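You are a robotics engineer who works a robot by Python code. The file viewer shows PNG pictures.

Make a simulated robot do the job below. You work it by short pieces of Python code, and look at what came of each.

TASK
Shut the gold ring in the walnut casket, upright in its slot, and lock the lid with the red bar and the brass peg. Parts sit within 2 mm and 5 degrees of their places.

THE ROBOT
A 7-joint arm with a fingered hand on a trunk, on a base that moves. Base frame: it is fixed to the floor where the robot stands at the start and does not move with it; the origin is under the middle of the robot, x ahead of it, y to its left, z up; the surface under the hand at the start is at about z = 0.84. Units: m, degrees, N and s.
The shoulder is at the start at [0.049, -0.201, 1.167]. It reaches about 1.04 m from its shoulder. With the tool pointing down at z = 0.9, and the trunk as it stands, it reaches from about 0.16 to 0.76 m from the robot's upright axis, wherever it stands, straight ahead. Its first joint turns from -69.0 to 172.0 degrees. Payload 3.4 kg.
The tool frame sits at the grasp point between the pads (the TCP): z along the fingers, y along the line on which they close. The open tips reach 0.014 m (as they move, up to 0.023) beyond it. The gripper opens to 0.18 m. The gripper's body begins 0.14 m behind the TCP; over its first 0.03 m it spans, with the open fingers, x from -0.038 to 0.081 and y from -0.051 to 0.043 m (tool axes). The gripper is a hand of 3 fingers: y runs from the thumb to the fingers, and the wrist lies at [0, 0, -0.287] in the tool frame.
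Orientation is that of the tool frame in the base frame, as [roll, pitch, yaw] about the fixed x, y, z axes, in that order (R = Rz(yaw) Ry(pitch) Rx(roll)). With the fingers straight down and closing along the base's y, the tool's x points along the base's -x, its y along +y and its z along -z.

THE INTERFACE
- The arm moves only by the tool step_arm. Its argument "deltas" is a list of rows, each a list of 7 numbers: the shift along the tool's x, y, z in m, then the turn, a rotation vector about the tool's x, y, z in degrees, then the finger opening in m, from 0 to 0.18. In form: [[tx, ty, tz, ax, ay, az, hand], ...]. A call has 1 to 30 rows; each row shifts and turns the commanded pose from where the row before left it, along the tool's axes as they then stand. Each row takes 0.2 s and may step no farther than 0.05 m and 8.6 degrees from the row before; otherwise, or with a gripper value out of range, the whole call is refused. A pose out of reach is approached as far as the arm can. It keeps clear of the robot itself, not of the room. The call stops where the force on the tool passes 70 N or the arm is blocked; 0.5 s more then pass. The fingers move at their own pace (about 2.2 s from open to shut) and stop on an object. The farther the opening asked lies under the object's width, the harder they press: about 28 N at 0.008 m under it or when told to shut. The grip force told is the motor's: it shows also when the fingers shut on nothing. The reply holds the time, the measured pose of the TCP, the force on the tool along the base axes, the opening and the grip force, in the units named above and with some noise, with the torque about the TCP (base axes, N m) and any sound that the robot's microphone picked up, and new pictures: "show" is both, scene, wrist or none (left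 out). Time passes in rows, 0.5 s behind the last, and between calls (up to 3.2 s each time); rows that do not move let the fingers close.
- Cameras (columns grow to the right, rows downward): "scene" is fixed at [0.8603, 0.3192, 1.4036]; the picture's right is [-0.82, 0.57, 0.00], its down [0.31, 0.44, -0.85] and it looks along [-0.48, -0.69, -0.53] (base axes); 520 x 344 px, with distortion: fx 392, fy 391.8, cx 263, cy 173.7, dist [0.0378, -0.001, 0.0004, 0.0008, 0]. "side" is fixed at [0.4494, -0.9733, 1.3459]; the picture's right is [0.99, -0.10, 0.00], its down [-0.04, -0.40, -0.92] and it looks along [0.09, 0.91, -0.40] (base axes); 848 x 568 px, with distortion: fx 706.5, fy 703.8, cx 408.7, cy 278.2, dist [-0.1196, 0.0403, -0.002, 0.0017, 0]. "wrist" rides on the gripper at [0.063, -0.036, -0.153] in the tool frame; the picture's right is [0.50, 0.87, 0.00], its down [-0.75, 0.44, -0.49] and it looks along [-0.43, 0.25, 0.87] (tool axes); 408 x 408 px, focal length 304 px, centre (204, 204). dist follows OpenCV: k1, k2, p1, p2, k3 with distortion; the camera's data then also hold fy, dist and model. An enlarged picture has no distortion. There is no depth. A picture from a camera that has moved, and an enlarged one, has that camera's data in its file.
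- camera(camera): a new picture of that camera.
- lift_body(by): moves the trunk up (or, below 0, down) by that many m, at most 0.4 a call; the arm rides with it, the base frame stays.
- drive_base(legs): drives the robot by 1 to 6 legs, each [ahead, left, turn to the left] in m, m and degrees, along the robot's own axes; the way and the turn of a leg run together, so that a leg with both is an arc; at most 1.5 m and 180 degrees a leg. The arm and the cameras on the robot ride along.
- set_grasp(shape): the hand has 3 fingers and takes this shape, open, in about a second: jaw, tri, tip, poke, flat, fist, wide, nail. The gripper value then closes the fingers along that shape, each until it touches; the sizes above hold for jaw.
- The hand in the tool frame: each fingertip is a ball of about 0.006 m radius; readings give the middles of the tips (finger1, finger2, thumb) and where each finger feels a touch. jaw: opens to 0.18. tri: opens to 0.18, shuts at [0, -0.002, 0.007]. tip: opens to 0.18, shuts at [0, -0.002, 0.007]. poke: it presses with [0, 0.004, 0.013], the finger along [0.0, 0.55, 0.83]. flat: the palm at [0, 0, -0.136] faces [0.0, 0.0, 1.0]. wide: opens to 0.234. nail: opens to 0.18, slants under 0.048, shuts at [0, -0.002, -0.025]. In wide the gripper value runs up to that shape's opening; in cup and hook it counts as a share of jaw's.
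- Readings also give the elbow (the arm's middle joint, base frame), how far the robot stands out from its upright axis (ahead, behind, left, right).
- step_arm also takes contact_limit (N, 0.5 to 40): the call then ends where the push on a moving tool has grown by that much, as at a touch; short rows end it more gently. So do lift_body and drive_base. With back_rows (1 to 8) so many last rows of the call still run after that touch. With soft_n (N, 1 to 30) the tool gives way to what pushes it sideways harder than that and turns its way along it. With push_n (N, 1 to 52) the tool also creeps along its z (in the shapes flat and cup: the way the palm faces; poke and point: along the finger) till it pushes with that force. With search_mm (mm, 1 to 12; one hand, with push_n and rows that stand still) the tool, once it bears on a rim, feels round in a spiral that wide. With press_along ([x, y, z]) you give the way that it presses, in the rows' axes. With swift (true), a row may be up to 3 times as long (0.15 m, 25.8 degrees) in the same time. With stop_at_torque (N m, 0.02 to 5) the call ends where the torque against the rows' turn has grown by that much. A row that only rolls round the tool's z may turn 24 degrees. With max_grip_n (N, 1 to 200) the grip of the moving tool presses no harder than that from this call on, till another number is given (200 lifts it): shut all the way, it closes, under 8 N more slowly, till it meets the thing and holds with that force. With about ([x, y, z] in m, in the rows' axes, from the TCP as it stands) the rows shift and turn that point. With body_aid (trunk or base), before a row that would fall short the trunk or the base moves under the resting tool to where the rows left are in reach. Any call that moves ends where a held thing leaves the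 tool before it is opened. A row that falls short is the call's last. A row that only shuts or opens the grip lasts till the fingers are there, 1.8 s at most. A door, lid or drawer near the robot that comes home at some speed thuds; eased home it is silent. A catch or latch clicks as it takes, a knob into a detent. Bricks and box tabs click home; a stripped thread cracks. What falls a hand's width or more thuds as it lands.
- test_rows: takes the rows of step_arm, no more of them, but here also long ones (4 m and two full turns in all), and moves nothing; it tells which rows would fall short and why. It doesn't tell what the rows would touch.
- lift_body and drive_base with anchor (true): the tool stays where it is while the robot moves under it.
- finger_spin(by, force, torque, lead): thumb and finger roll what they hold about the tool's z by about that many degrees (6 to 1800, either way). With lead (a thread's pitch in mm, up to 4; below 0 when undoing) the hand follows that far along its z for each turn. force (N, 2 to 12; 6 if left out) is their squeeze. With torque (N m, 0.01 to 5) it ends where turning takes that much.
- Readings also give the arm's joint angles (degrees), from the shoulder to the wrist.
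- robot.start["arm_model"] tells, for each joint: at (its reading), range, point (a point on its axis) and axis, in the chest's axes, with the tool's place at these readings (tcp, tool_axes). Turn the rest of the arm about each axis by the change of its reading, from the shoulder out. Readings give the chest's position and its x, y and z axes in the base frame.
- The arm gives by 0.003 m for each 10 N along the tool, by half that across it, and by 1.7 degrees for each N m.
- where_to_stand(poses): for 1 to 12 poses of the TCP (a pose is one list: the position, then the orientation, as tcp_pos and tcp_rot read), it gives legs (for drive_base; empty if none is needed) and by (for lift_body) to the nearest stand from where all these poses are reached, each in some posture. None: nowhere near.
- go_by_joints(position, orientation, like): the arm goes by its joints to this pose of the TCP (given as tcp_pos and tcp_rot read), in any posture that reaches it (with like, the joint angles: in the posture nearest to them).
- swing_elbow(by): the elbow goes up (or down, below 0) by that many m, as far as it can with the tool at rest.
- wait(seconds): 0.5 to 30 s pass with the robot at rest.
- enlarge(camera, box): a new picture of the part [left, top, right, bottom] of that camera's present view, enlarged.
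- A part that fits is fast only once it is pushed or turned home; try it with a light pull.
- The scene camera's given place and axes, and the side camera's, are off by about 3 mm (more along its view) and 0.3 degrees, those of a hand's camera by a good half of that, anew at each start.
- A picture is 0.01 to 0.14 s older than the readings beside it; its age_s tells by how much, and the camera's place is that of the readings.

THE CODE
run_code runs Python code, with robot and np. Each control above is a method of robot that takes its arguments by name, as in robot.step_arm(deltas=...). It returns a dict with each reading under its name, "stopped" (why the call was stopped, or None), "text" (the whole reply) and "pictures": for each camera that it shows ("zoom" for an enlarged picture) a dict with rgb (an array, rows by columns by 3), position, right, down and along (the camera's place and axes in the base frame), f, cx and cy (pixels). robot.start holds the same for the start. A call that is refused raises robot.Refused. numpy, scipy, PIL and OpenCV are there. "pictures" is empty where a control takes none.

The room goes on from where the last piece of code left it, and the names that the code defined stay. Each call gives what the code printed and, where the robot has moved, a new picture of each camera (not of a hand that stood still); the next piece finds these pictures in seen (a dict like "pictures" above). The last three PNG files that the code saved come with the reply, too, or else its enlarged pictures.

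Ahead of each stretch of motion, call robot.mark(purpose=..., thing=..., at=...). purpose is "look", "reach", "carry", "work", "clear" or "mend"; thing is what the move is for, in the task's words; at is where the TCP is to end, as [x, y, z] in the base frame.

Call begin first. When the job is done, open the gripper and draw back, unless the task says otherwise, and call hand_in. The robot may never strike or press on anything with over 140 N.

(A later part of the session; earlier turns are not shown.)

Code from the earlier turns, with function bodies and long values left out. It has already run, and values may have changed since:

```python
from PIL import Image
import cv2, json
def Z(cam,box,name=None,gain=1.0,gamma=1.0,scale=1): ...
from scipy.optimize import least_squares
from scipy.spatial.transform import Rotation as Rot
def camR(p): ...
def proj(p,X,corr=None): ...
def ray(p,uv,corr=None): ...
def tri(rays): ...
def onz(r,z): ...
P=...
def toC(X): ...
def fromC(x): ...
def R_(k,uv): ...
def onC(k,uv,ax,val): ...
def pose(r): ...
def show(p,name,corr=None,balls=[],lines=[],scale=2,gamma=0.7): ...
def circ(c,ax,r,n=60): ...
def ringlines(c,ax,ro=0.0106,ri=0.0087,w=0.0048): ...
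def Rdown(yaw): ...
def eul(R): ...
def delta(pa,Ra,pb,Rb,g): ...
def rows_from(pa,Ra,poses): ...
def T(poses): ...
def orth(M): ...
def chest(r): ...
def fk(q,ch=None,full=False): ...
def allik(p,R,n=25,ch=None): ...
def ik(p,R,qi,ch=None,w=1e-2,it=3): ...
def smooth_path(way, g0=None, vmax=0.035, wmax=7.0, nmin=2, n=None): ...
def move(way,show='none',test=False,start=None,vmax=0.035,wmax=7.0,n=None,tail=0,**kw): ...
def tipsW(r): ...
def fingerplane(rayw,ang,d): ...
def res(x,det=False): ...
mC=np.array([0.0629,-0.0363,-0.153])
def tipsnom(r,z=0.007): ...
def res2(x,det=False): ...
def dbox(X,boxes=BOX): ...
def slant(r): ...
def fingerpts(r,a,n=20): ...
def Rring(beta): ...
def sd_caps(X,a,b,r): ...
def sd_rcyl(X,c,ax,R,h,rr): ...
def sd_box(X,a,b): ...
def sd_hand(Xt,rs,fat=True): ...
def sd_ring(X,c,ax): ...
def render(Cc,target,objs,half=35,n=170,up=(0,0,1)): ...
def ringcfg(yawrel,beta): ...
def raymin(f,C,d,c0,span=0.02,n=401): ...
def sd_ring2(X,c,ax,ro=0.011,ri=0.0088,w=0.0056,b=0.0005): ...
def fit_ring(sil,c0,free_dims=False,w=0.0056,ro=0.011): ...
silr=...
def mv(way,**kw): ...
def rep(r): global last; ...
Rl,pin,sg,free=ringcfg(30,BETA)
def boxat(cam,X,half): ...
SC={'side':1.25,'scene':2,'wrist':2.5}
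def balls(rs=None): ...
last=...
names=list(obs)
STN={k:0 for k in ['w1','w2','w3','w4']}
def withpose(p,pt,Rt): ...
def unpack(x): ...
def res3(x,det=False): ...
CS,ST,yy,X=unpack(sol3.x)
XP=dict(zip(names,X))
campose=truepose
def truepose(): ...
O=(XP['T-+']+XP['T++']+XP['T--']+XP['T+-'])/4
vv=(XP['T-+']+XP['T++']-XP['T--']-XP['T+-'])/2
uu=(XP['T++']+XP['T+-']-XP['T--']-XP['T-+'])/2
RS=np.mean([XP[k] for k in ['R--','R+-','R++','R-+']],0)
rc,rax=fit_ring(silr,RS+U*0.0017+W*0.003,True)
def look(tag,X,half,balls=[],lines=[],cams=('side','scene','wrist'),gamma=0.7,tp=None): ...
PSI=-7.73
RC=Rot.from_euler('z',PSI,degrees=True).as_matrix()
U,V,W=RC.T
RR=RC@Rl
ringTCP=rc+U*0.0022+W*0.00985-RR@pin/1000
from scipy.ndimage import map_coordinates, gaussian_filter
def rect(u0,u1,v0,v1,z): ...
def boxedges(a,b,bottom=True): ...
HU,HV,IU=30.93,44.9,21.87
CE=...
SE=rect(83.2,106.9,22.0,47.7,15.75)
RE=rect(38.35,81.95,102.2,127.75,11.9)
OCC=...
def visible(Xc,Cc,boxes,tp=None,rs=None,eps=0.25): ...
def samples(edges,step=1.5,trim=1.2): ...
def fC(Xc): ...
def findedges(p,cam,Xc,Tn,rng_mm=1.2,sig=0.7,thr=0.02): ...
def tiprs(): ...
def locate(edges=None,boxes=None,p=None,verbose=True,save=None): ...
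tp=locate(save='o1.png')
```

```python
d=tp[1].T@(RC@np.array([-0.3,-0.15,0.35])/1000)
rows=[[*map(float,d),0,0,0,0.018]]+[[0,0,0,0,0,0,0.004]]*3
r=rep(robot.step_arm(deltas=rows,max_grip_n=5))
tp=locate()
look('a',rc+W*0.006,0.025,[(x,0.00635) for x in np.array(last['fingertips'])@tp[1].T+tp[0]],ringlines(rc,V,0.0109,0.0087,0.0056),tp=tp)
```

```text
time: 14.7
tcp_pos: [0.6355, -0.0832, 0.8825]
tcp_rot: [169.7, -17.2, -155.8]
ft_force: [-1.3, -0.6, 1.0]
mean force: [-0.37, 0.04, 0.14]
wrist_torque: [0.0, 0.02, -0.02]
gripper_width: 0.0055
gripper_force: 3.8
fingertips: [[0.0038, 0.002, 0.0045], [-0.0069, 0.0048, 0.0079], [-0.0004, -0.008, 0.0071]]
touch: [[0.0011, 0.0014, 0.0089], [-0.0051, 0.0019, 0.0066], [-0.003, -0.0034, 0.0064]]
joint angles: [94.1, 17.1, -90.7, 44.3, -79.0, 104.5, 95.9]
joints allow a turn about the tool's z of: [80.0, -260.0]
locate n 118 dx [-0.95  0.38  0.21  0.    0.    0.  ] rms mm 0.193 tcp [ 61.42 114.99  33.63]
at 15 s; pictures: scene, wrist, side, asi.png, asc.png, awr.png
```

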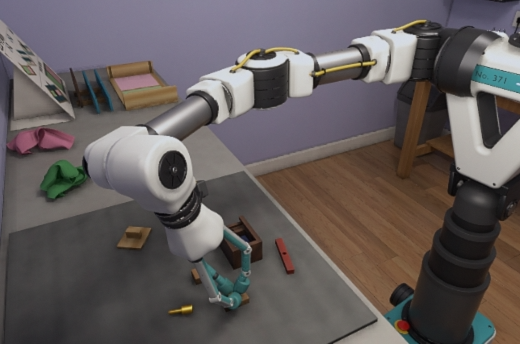

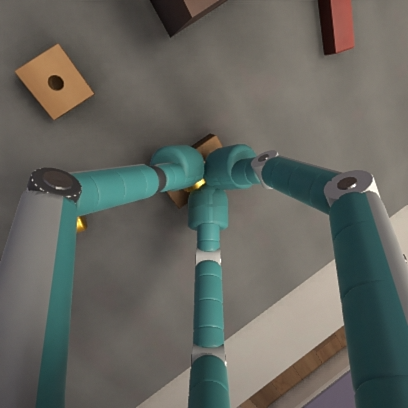

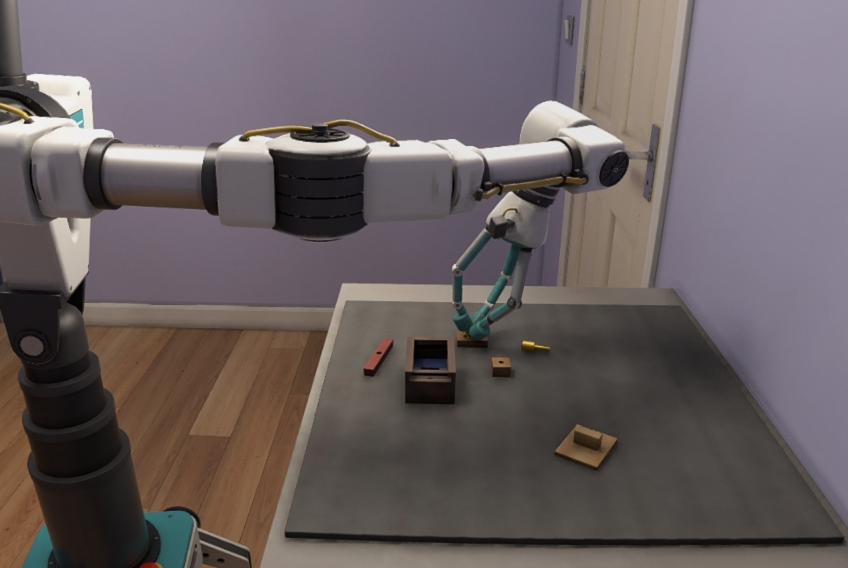

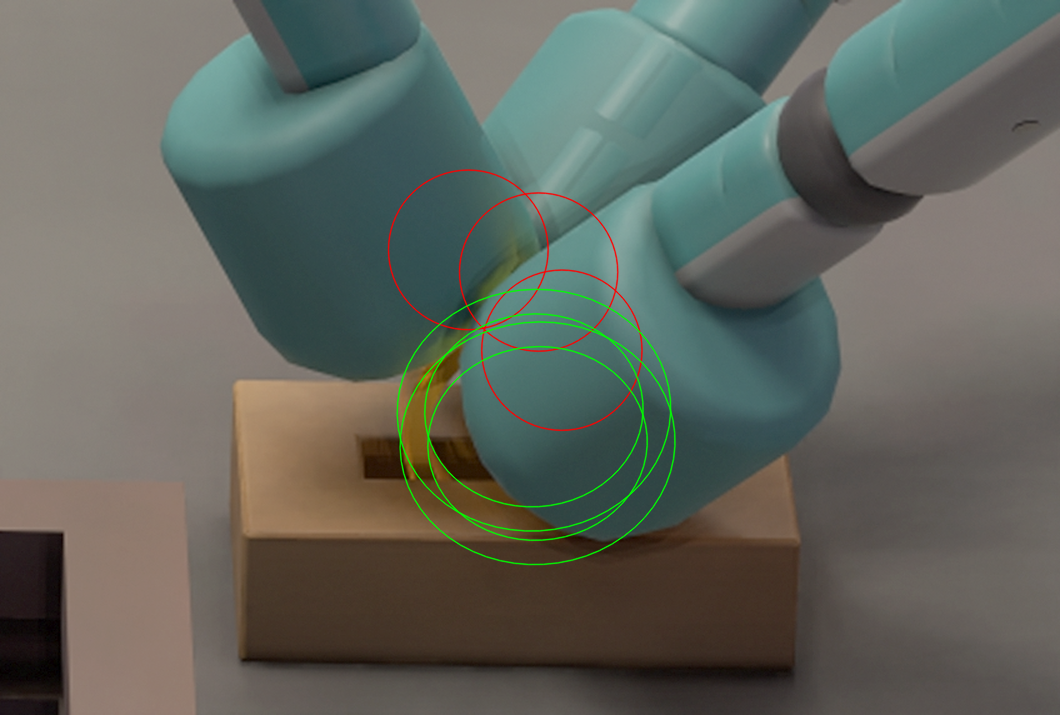

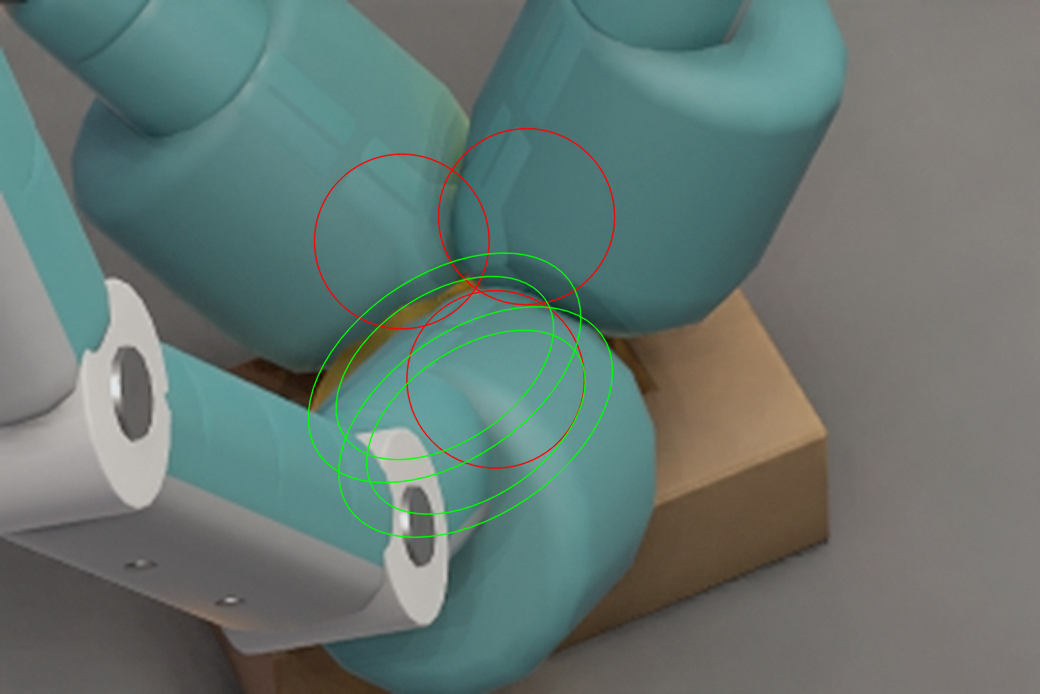

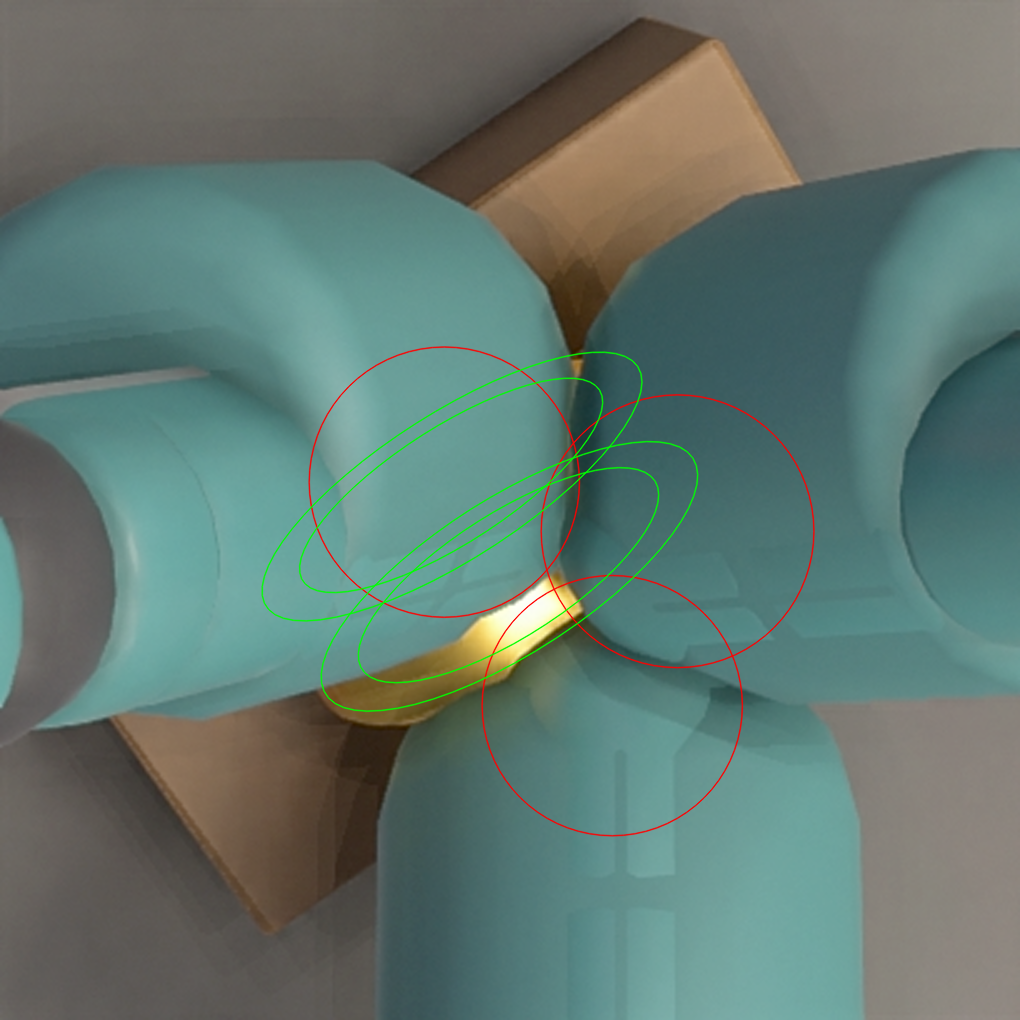

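```python
tpG=tp
ring_in_tool=tp[1].T@(rc+V*0.0003-tp[0]); print(ring_in_tool*1000)
Xs,e=tri([R_('w1',(391,473)),R_('s1',(489,270))]);print('slot corner',toC(Xs),e)
def ringto(c,R=None): 
    R=RR if R is None else R
    return fromC(c)-R@ring_in_tool
robot.mark(purpose='carry',thing='gold ring',at=[float(x) for x in ringto([0,9.9,28])])
pa=tp[0]
poses=[(pa+W*h,tp[1],0.004) for h in (0.002,0.006,0.012,0.022)]
poses+=smooth_path([(poses[-1][0],tp[1],0.004),(ringto([56,105,72]),RR,0.004),(ringto([8,22,76]),RR,0.004),(ringto([0,9.9,57]),RR,0.004)],vmax=0.022)
rows=rows_from(*tp,poses); print(len(rows),robot.test_rows(deltas=rows)['text'])
r=rep(robot.step_arm(deltas=rows))
tp=locate(save='o1.png')
rcx=tp[0]+tp[1]@ring_in_tool; print(toC(rcx))
look('a',rcx,0.022,[],ringlines(rcx,V,0.0109,0.0087,0.0056),tp=tp)
```

```text
[-5.886  -3.1805 17.3099]
slot corner [11.79   12.5378 18.7026] [np.float64(0.01575255709274391), np.float64(0.015752557092697815)]
14 every row is in reach
fingertips at the last pose, as now bent (base frame): [[0.553, -0.179, 0.921], [0.561, -0.172, 0.917], [0.56, -0.186, 0.917]]
time: 18.0
tcp_pos: [0.5591, -0.1792, 0.925]
tcp_rot: [169.6, -17.3, -156.3]
ft_force: [-0.1, 0.2, 0.1]
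wrist_torque: [0.0, 0.02, -0.02]
gripper_width: 0.0061
gripper_force: 5.2
fingertips: [[0.0021, 0.0014, 0.0049], [-0.0069, 0.0048, 0.0079], [0.0007, -0.0082, 0.0064]]
touch: [[-0.0012, -0.0006, 0.0079], [-0.0048, 0.0009, 0.007], [-0.0013, -0.004, 0.0069]]
joint angles: [98.5, 37.5, -93.0, 70.9, -74.1, 104.6, 102.9]
joints allow a turn about the tool's z of: [70.0, -270.0]
locate n 306 dx [-0.36  0.57 -0.29  0.03 -0.04 -0.07] rms mm 0.223 tcp [-0.78  9.78 75.63]
[-0.3913 10.0203 57.0735]
at 18 s; pictures: scene, wrist, side, asi.png, asc.png, awr.png
```

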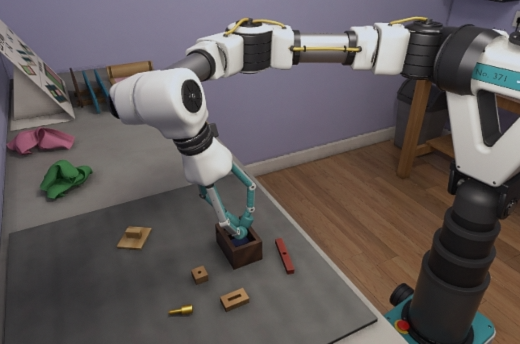

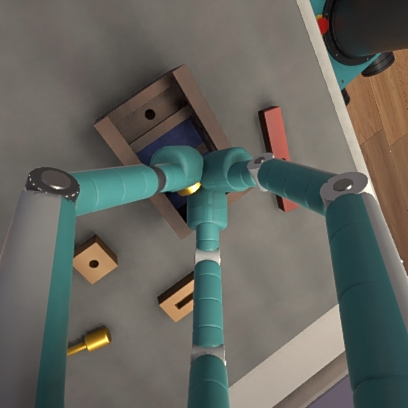

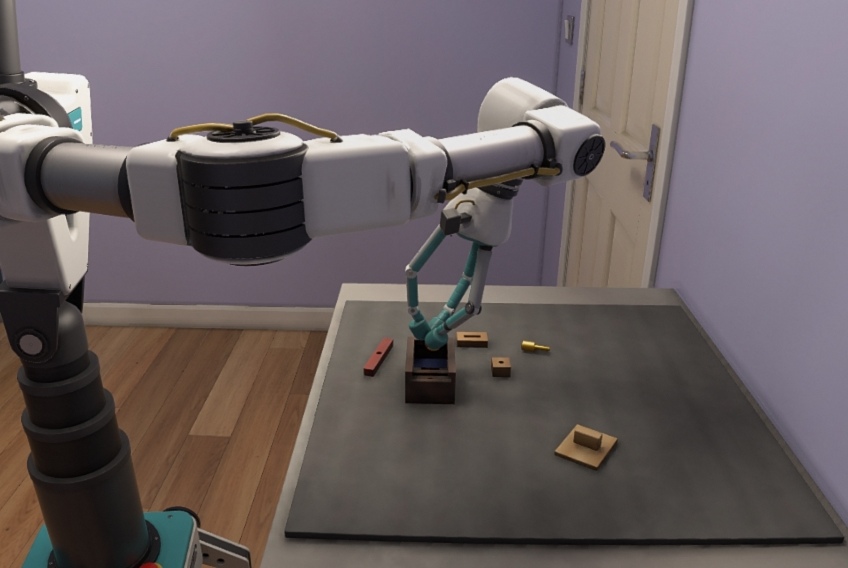

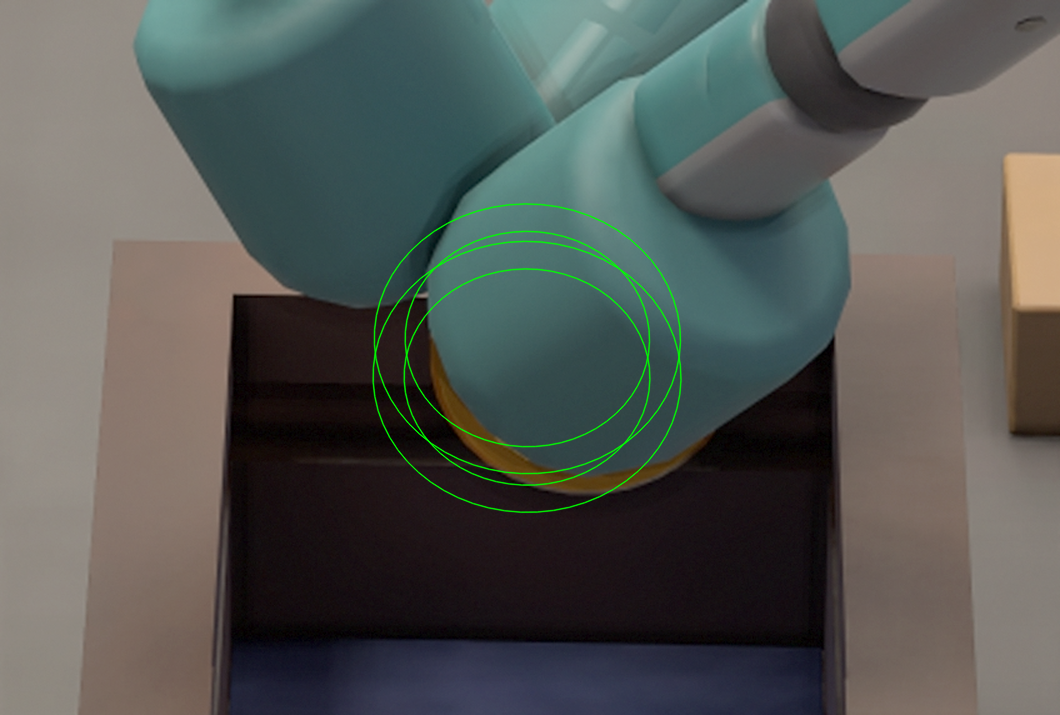

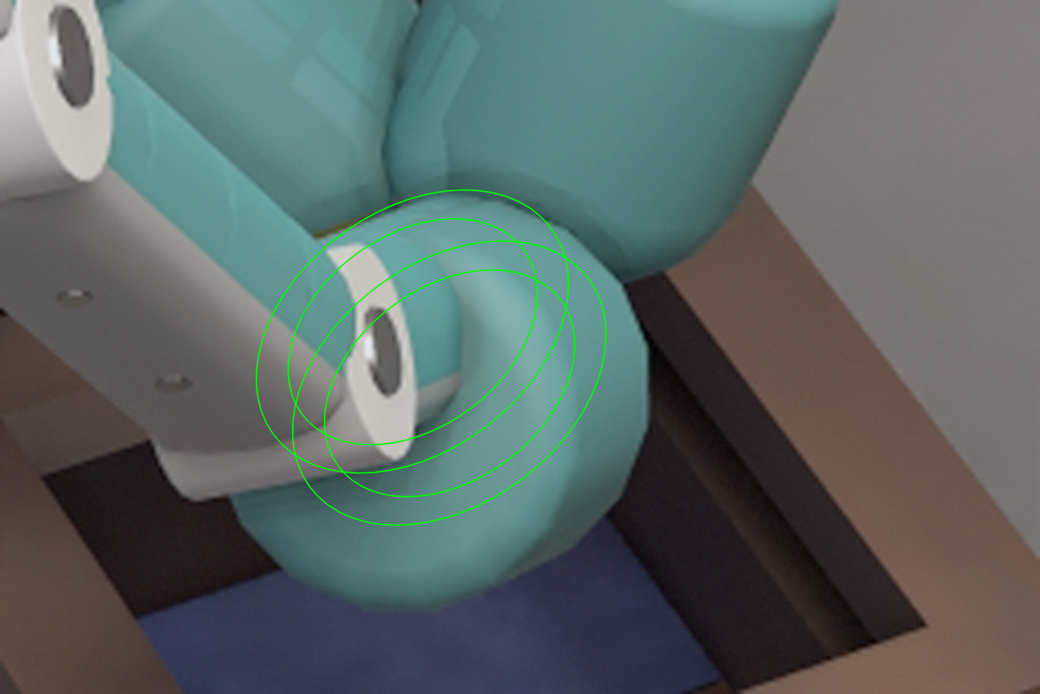

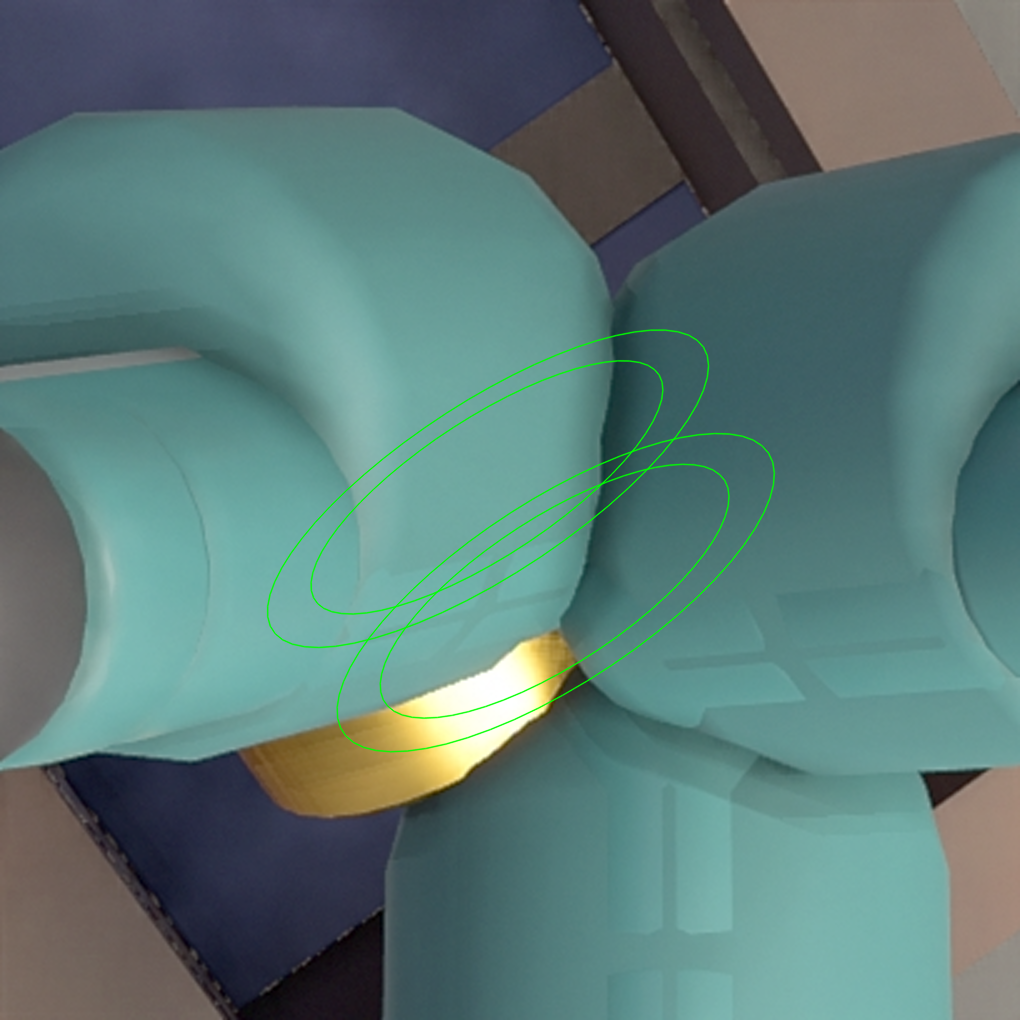

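```python
r=rep(robot.wait(seconds=0.5))
tp=locate()
rcx=tp[0]+tp[1]@ring_in_tool+U*0.004
look('a',rcx-W*0.004,0.013,[],[],tp=tp,cams=('side',),gamma=0.5)
look('a',rcx+U*0.003+W*0.004,0.014,[],[],tp=tp,cams=('wrist',),gamma=0.7)
look('b',fromC([-14,10,18]),0.02,[],[],tp=tp,cams=('wrist',),gamma=0.5)
```

```text
time: 18.5
tcp_pos: [0.5592, -0.1792, 0.9249]
tcp_rot: [169.6, -17.3, -156.3]
ft_force: [-0.1, 0.5, -0.3]
mean force: [0.05, 0.39, -0.09]
wrist_torque: [0.01, -0.04, -0.01]
gripper_width: 0.006
gripper_force: 5.1
fingertips: [[0.0025, 0.0022, 0.0051], [-0.0069, 0.0048, 0.0079], [0.0007, -0.0082, 0.0064]]
touch: [[-0.0016, 0.0, 0.0081], [-0.0046, 0.0007, 0.0079], [-0.0021, -0.004, 0.0077]]
joint angles: [98.5, 37.5, -93.0, 70.8, -74.1, 104.6, 102.8]
locate n 300 dx [-0.34  0.48 -0.32  0.03 -0.03 -0.06] rms mm 0.246 tcp [-0.66  9.7  75.5 ]
at 18 s; pictures: scene, wrist, side, asi.png, awr.png, bwr.png
```

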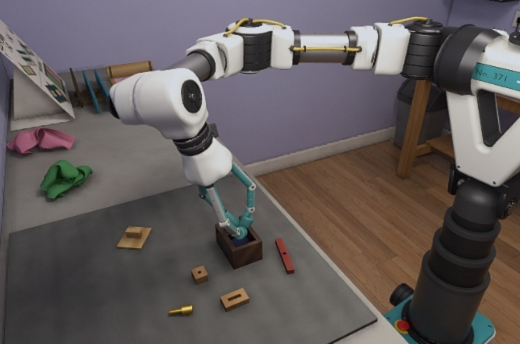

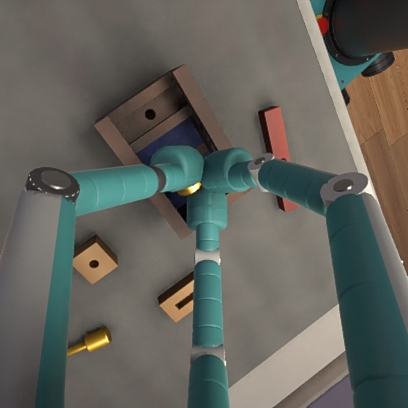

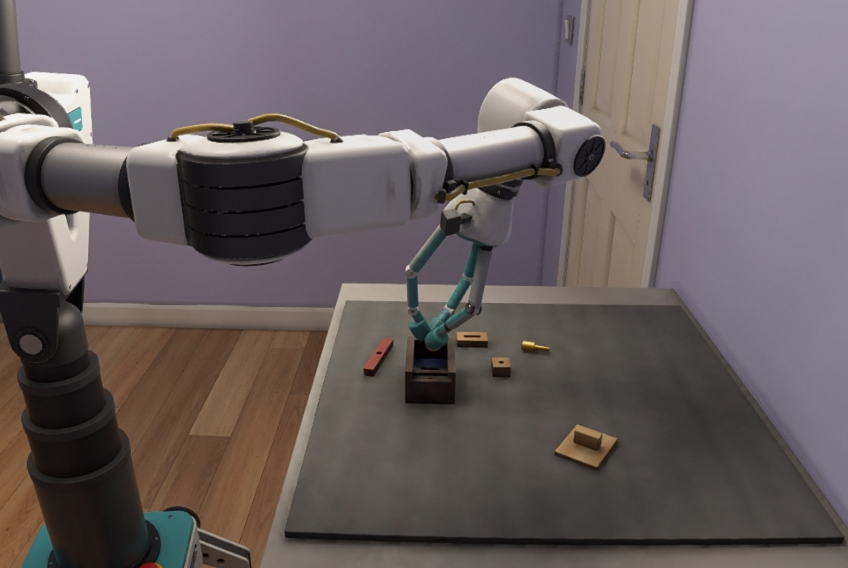

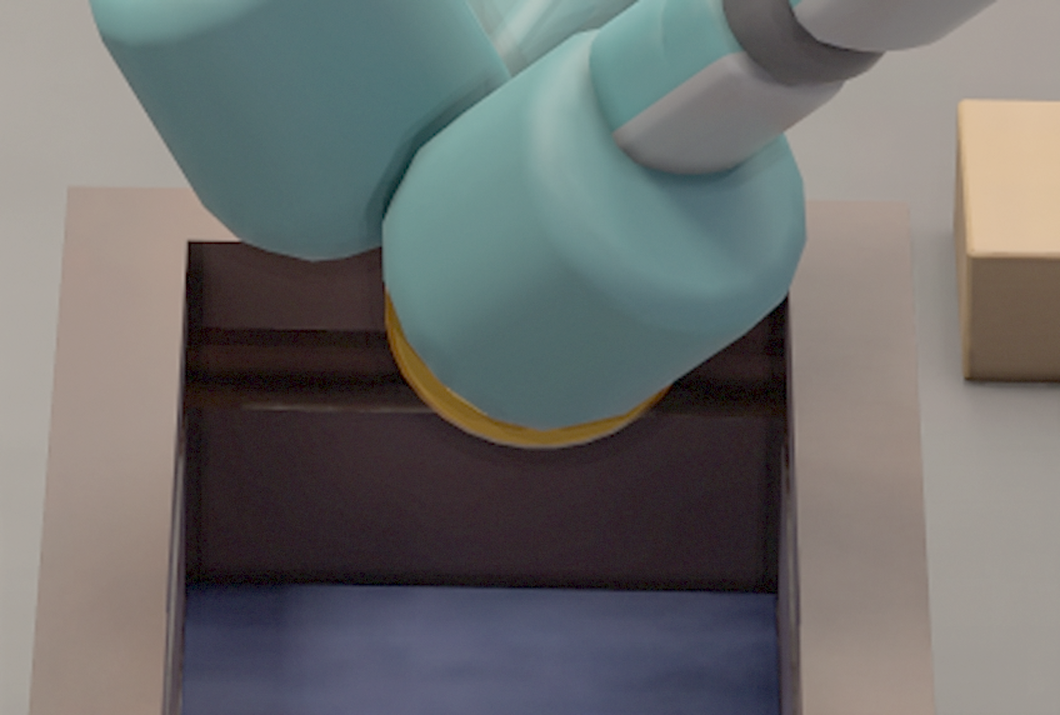

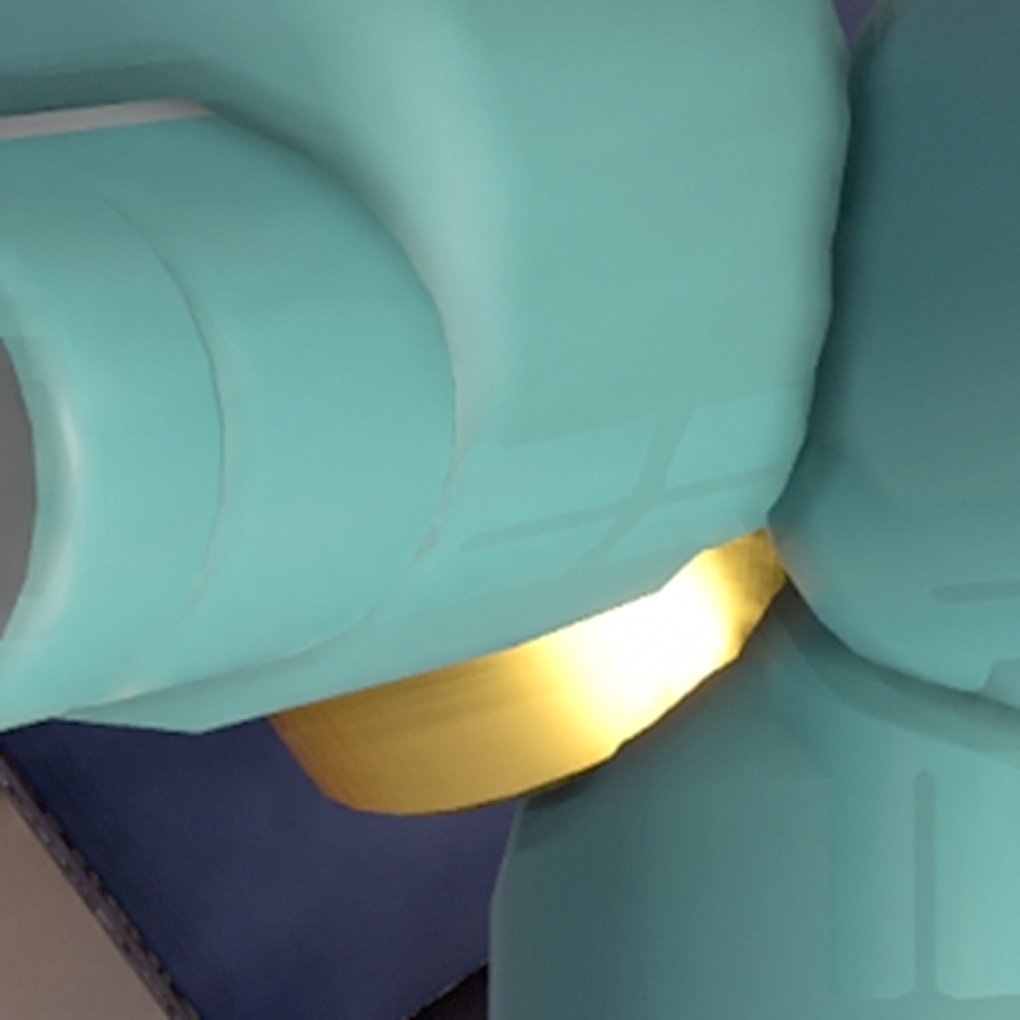

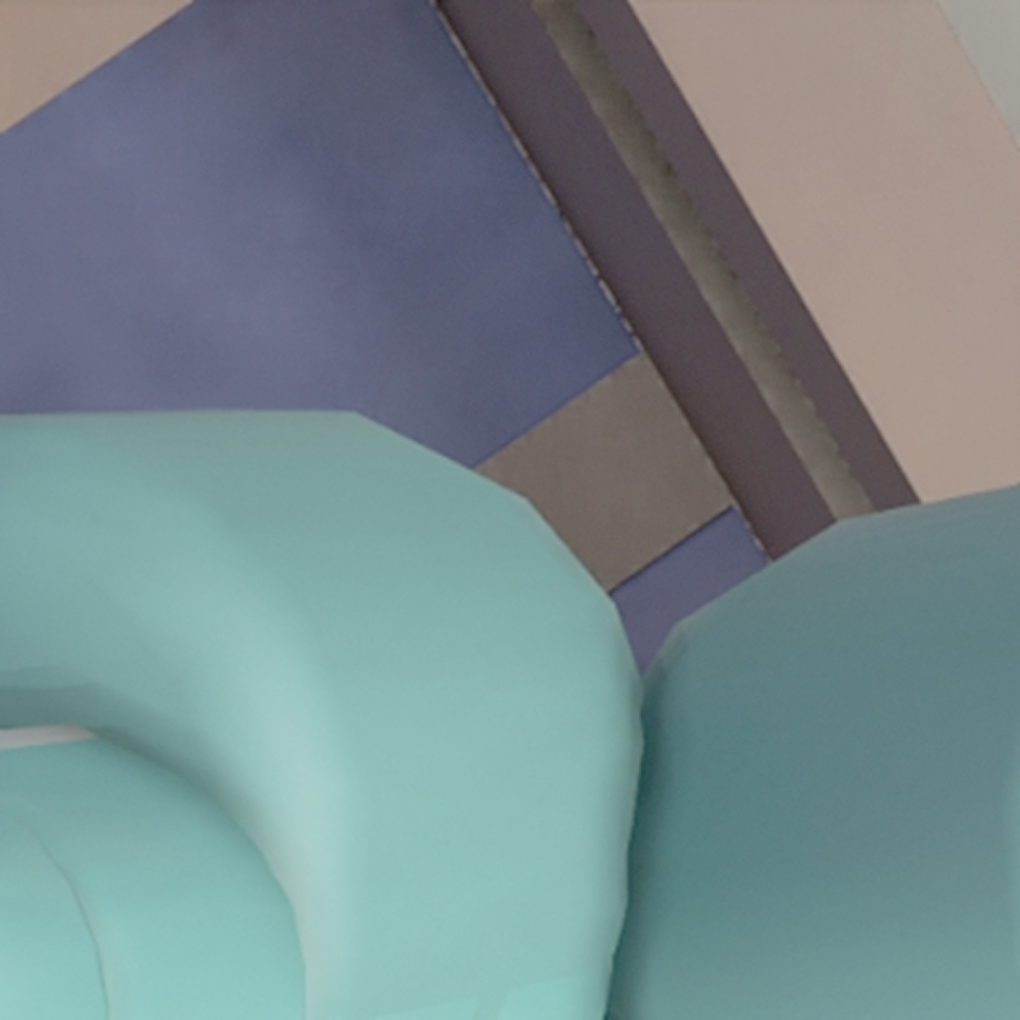

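```python
sil2={'asi':[(385,300),(389,345),(405,380),(435,414),(470,434),(510,445),(545,447),(585,442),(620,429),(650,409),(668,388)],
 'awr':[(270,717),(295,756),(322,790),(350,807),(400,815),(450,813),(500,803),(550,785),(600,762),(787,578)]}
r1,ax1=fit_ring(sil2,rcx,w=0.0058,ro=0.01091); print(toC(r1),ax1@RC)
for k,c in(('asi','side'),('awr','wrist')): show(P[k][0],k+'.png',CS[c],lines=ringlines(r1,ax1,0.0109,0.0087,0.0056),scale=SC[c])
for z in (18.2,18.6): print([onC('bwr',uv,2,z).round(2) for uv in [(640,352),(475,467),(733,507),(610,592),(440,15),(768,560)]])
print([onC('bwr',uv,2,47).round(2) for uv in [(631,3),(920,500),(937,3),(1017,148)]],onC('bwr',(190,2),2,33),onC('bwr',(2,130),2,33))
print('touch',[toC(tp[0]+tp[1]@np.array(t)).round(1) for t in last['touch']],'tips',[toC(tp[0]+tp[1]@np.array(t)).round(1) for t in last['fingertips']])
```

```text
fit [-0.    0.51  0.62  0.56 -0.24] res [ 0.04  0.07  0.06  0.12  0.03 -0.05 -0.09 -0.04  0.02  0.07 -0.    0.08  0.13  0.07 -0.   -0.06 -0.    0.04  0.02 -0.02 -1.06]
[ 3.7214 10.4507 57.5635] [0.0042 0.9999 0.0097]
[array([-21.78,   6.46,  18.2 ]), array([-13.92,   6.43,  18.2 ]), array([-21.76,  13.73,  18.2 ]), array([-15.83,  13.67,  18.2 ]), array([-21.89,  -8.61,  18.2 ]), array([-21.86,  16.34,  18.2 ])]
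[array([-21.7 ,   6.35,  18.6 ]), array([-13.86,   6.32,  18.6 ]), array([-21.68,  13.6 ,  18.6 ]), array([-15.77,  13.54,  18.6 ]), array([-21.81,  -8.7 ,  18.6 ]), array([-21.79,  16.21,  18.6 ])]
[array([-22.05, -11.52,  47.  ]), array([-21.99,   8.17,  47.  ]), array([-30.99,  -5.67,  47.  ]), array([-30.96,  -0.02,  47.  ])] [-11.8371 -17.037   33.    ] [ -3.9501 -17.0988  33.    ]
touch [array([-2.1, 10.5, 67.4]), array([ 0.1, 12.6, 66.8]), array([ 0.3,  7.3, 67. ])] tips [array([-5.5, 10.4, 71.8]), array([ 0. , 17.3, 66.9]), array([ 0.4,  2.3, 68.3])]
at 18 s; pictures: asi.png, awr.png
```

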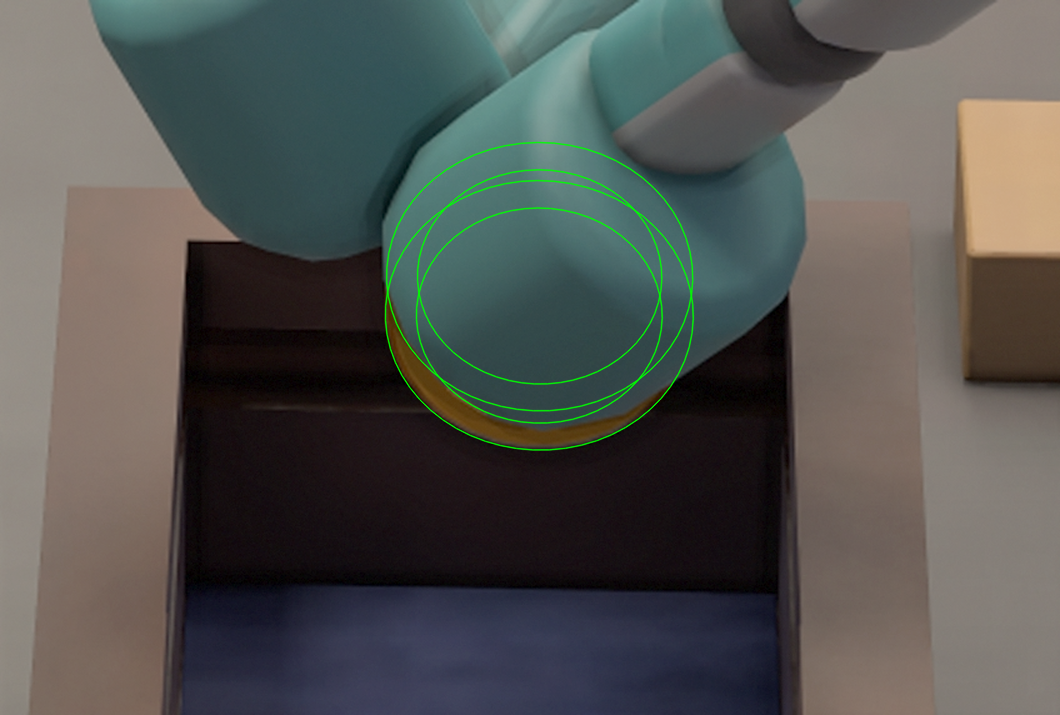

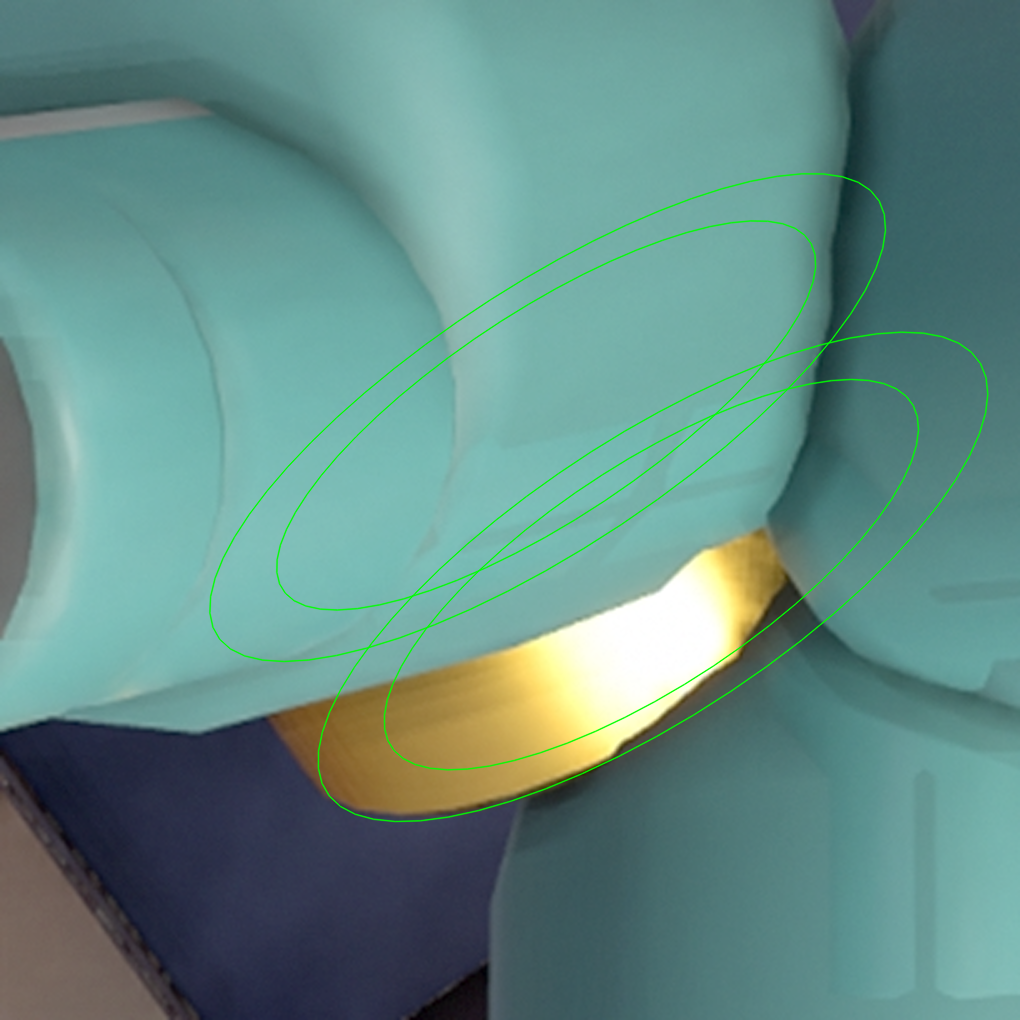

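```python
ring_in_tool=tp[1].T@(r1-tp[0]); rit=ring_in_tool*1000; print(rit)
ax_in_tool=tp[1].T@ax1
def fingerpts2(r,a,z=7,n=20):
    X=fingerpts(r,a,n); X[:,2]+=z-7; return X
for beta in [16,20,23,26,29,32,35]:
    Rl_=ringcfg(30,beta)[0]; row=[]
    for u in [-1,0,1,2]:
        o=[]
        for rs,zs in [((3,8.4,8.2),(5,7.5,7)),((11.3,)*3,(7,)*3)]:
            for z in np.arange(45,15,-0.1):
                t=np.array([u,10,z])-Rl_@rit
                dd=[dbox(fingerpts2(r_,a,z_)@Rl_.T+t).min() for r_,a,z_ in zip(rs,(30,150,-90),zs)]
                if min(dd)<6.35: break
            o.append('%5.1f(%d)'%(z-10.9-18.4,np.argmin(dd)))
        row.append('/'.join(o))
    print(beta,row)
```

```text
[-9.2224 -4.4938 15.369 ]
16 [' -2.5(0)/  9.5(0)', ' -2.8(1)/  9.0(0)', ' -2.8(1)/  8.2(0)', ' -2.8(1)/  7.0(0)']
20 [' -2.0(1)/  7.8(0)', ' -2.0(1)/  7.0(0)', ' -2.0(1)/  5.7(0)', ' -2.0(1)/  3.5(0)']
23 [' -1.3(1)/  6.3(0)', ' -1.3(1)/  5.1(0)', ' -1.3(1)/  2.7(0)', ' -1.3(1)/  0.5(1)']
26 [' -0.6(1)/  4.5(0)', ' -0.6(1)/  2.4(0)', ' -0.6(1)/  1.2(1)', ' -0.6(1)/  1.2(1)']
29 ['  0.2(1)/  1.9(1)', '  0.2(1)/  1.9(1)', '  0.2(1)/  1.9(1)', '  0.4(1)/  1.9(1)']
32 ['  1.1(1)/  2.8(1)', '  1.1(1)/  2.8(1)', '  1.4(1)/  2.8(1)', '  2.1(1)/  3.1(1)']
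35 ['  2.1(1)/  3.7(1)', '  2.5(1)/  3.7(1)', '  3.1(1)/  4.0(1)', '  3.6(1)/  4.6(1)']
at 18 s; pictures: none, as the robot has not moved
```

```python
RR=RC@Rot.from_euler('x',-0.3,degrees=True).as_matrix()@ringcfg(30,22)[0]
print((RR@ax_in_tool)@RC)
r=mv([(ringto([1.3,10,52]),RR,0.004),(ringto([1.3,10,33]),RR,0.004)],start=tp,n=8,tail=1,contact_limit=2)
tp=locate()
rcx=tp[0]+tp[1]@ring_in_tool; print(toC(rcx))
look('a',rcx,0.025,[],ringlines(rcx,tp[1]@ax_in_tool,0.0109,0.0087,0.0056),tp=tp,gamma=0.55)
```

```text
[0.0008 1.     0.0019]
time: 20.9
tcp_pos: [0.5577, -0.1796, 0.8994]
tcp_rot: [169.1, -19.3, -156.0]
ft_force: [0.3, -0.3, 0.8]
wrist_torque: [0.02, -0.01, 0.0]
gripper_width: 0.0056
gripper_force: 4.6
fingertips: [[0.0032, 0.001, 0.0047], [-0.0085, 0.0053, 0.0066], [0.0001, -0.0083, 0.0072]]
touch: [-, [-0.0054, 0.0007, 0.0064], [-0.0018, -0.0044, 0.0068]]
joint angles: [96.3, 36.5, -93.9, 68.8, -74.4, 104.2, 101.6]
joints allow a turn about the tool's z of: [70.0, -270.0]
true [-1.75  8.62 50.32] err mm [ 0.68 -0.75 -0.77] err deg [-0.12  0.09 -0.14]
locate n 310 dx [-0.42  0.78  0.45  0.04 -0.15 -0.03] rms mm 0.181 tcp [-2.17  9.41 50.77]
[ 1.5846  9.9936 32.6832]
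at 21 s; pictures: scene, wrist, side, asi.png, asc.png, awr.png
```

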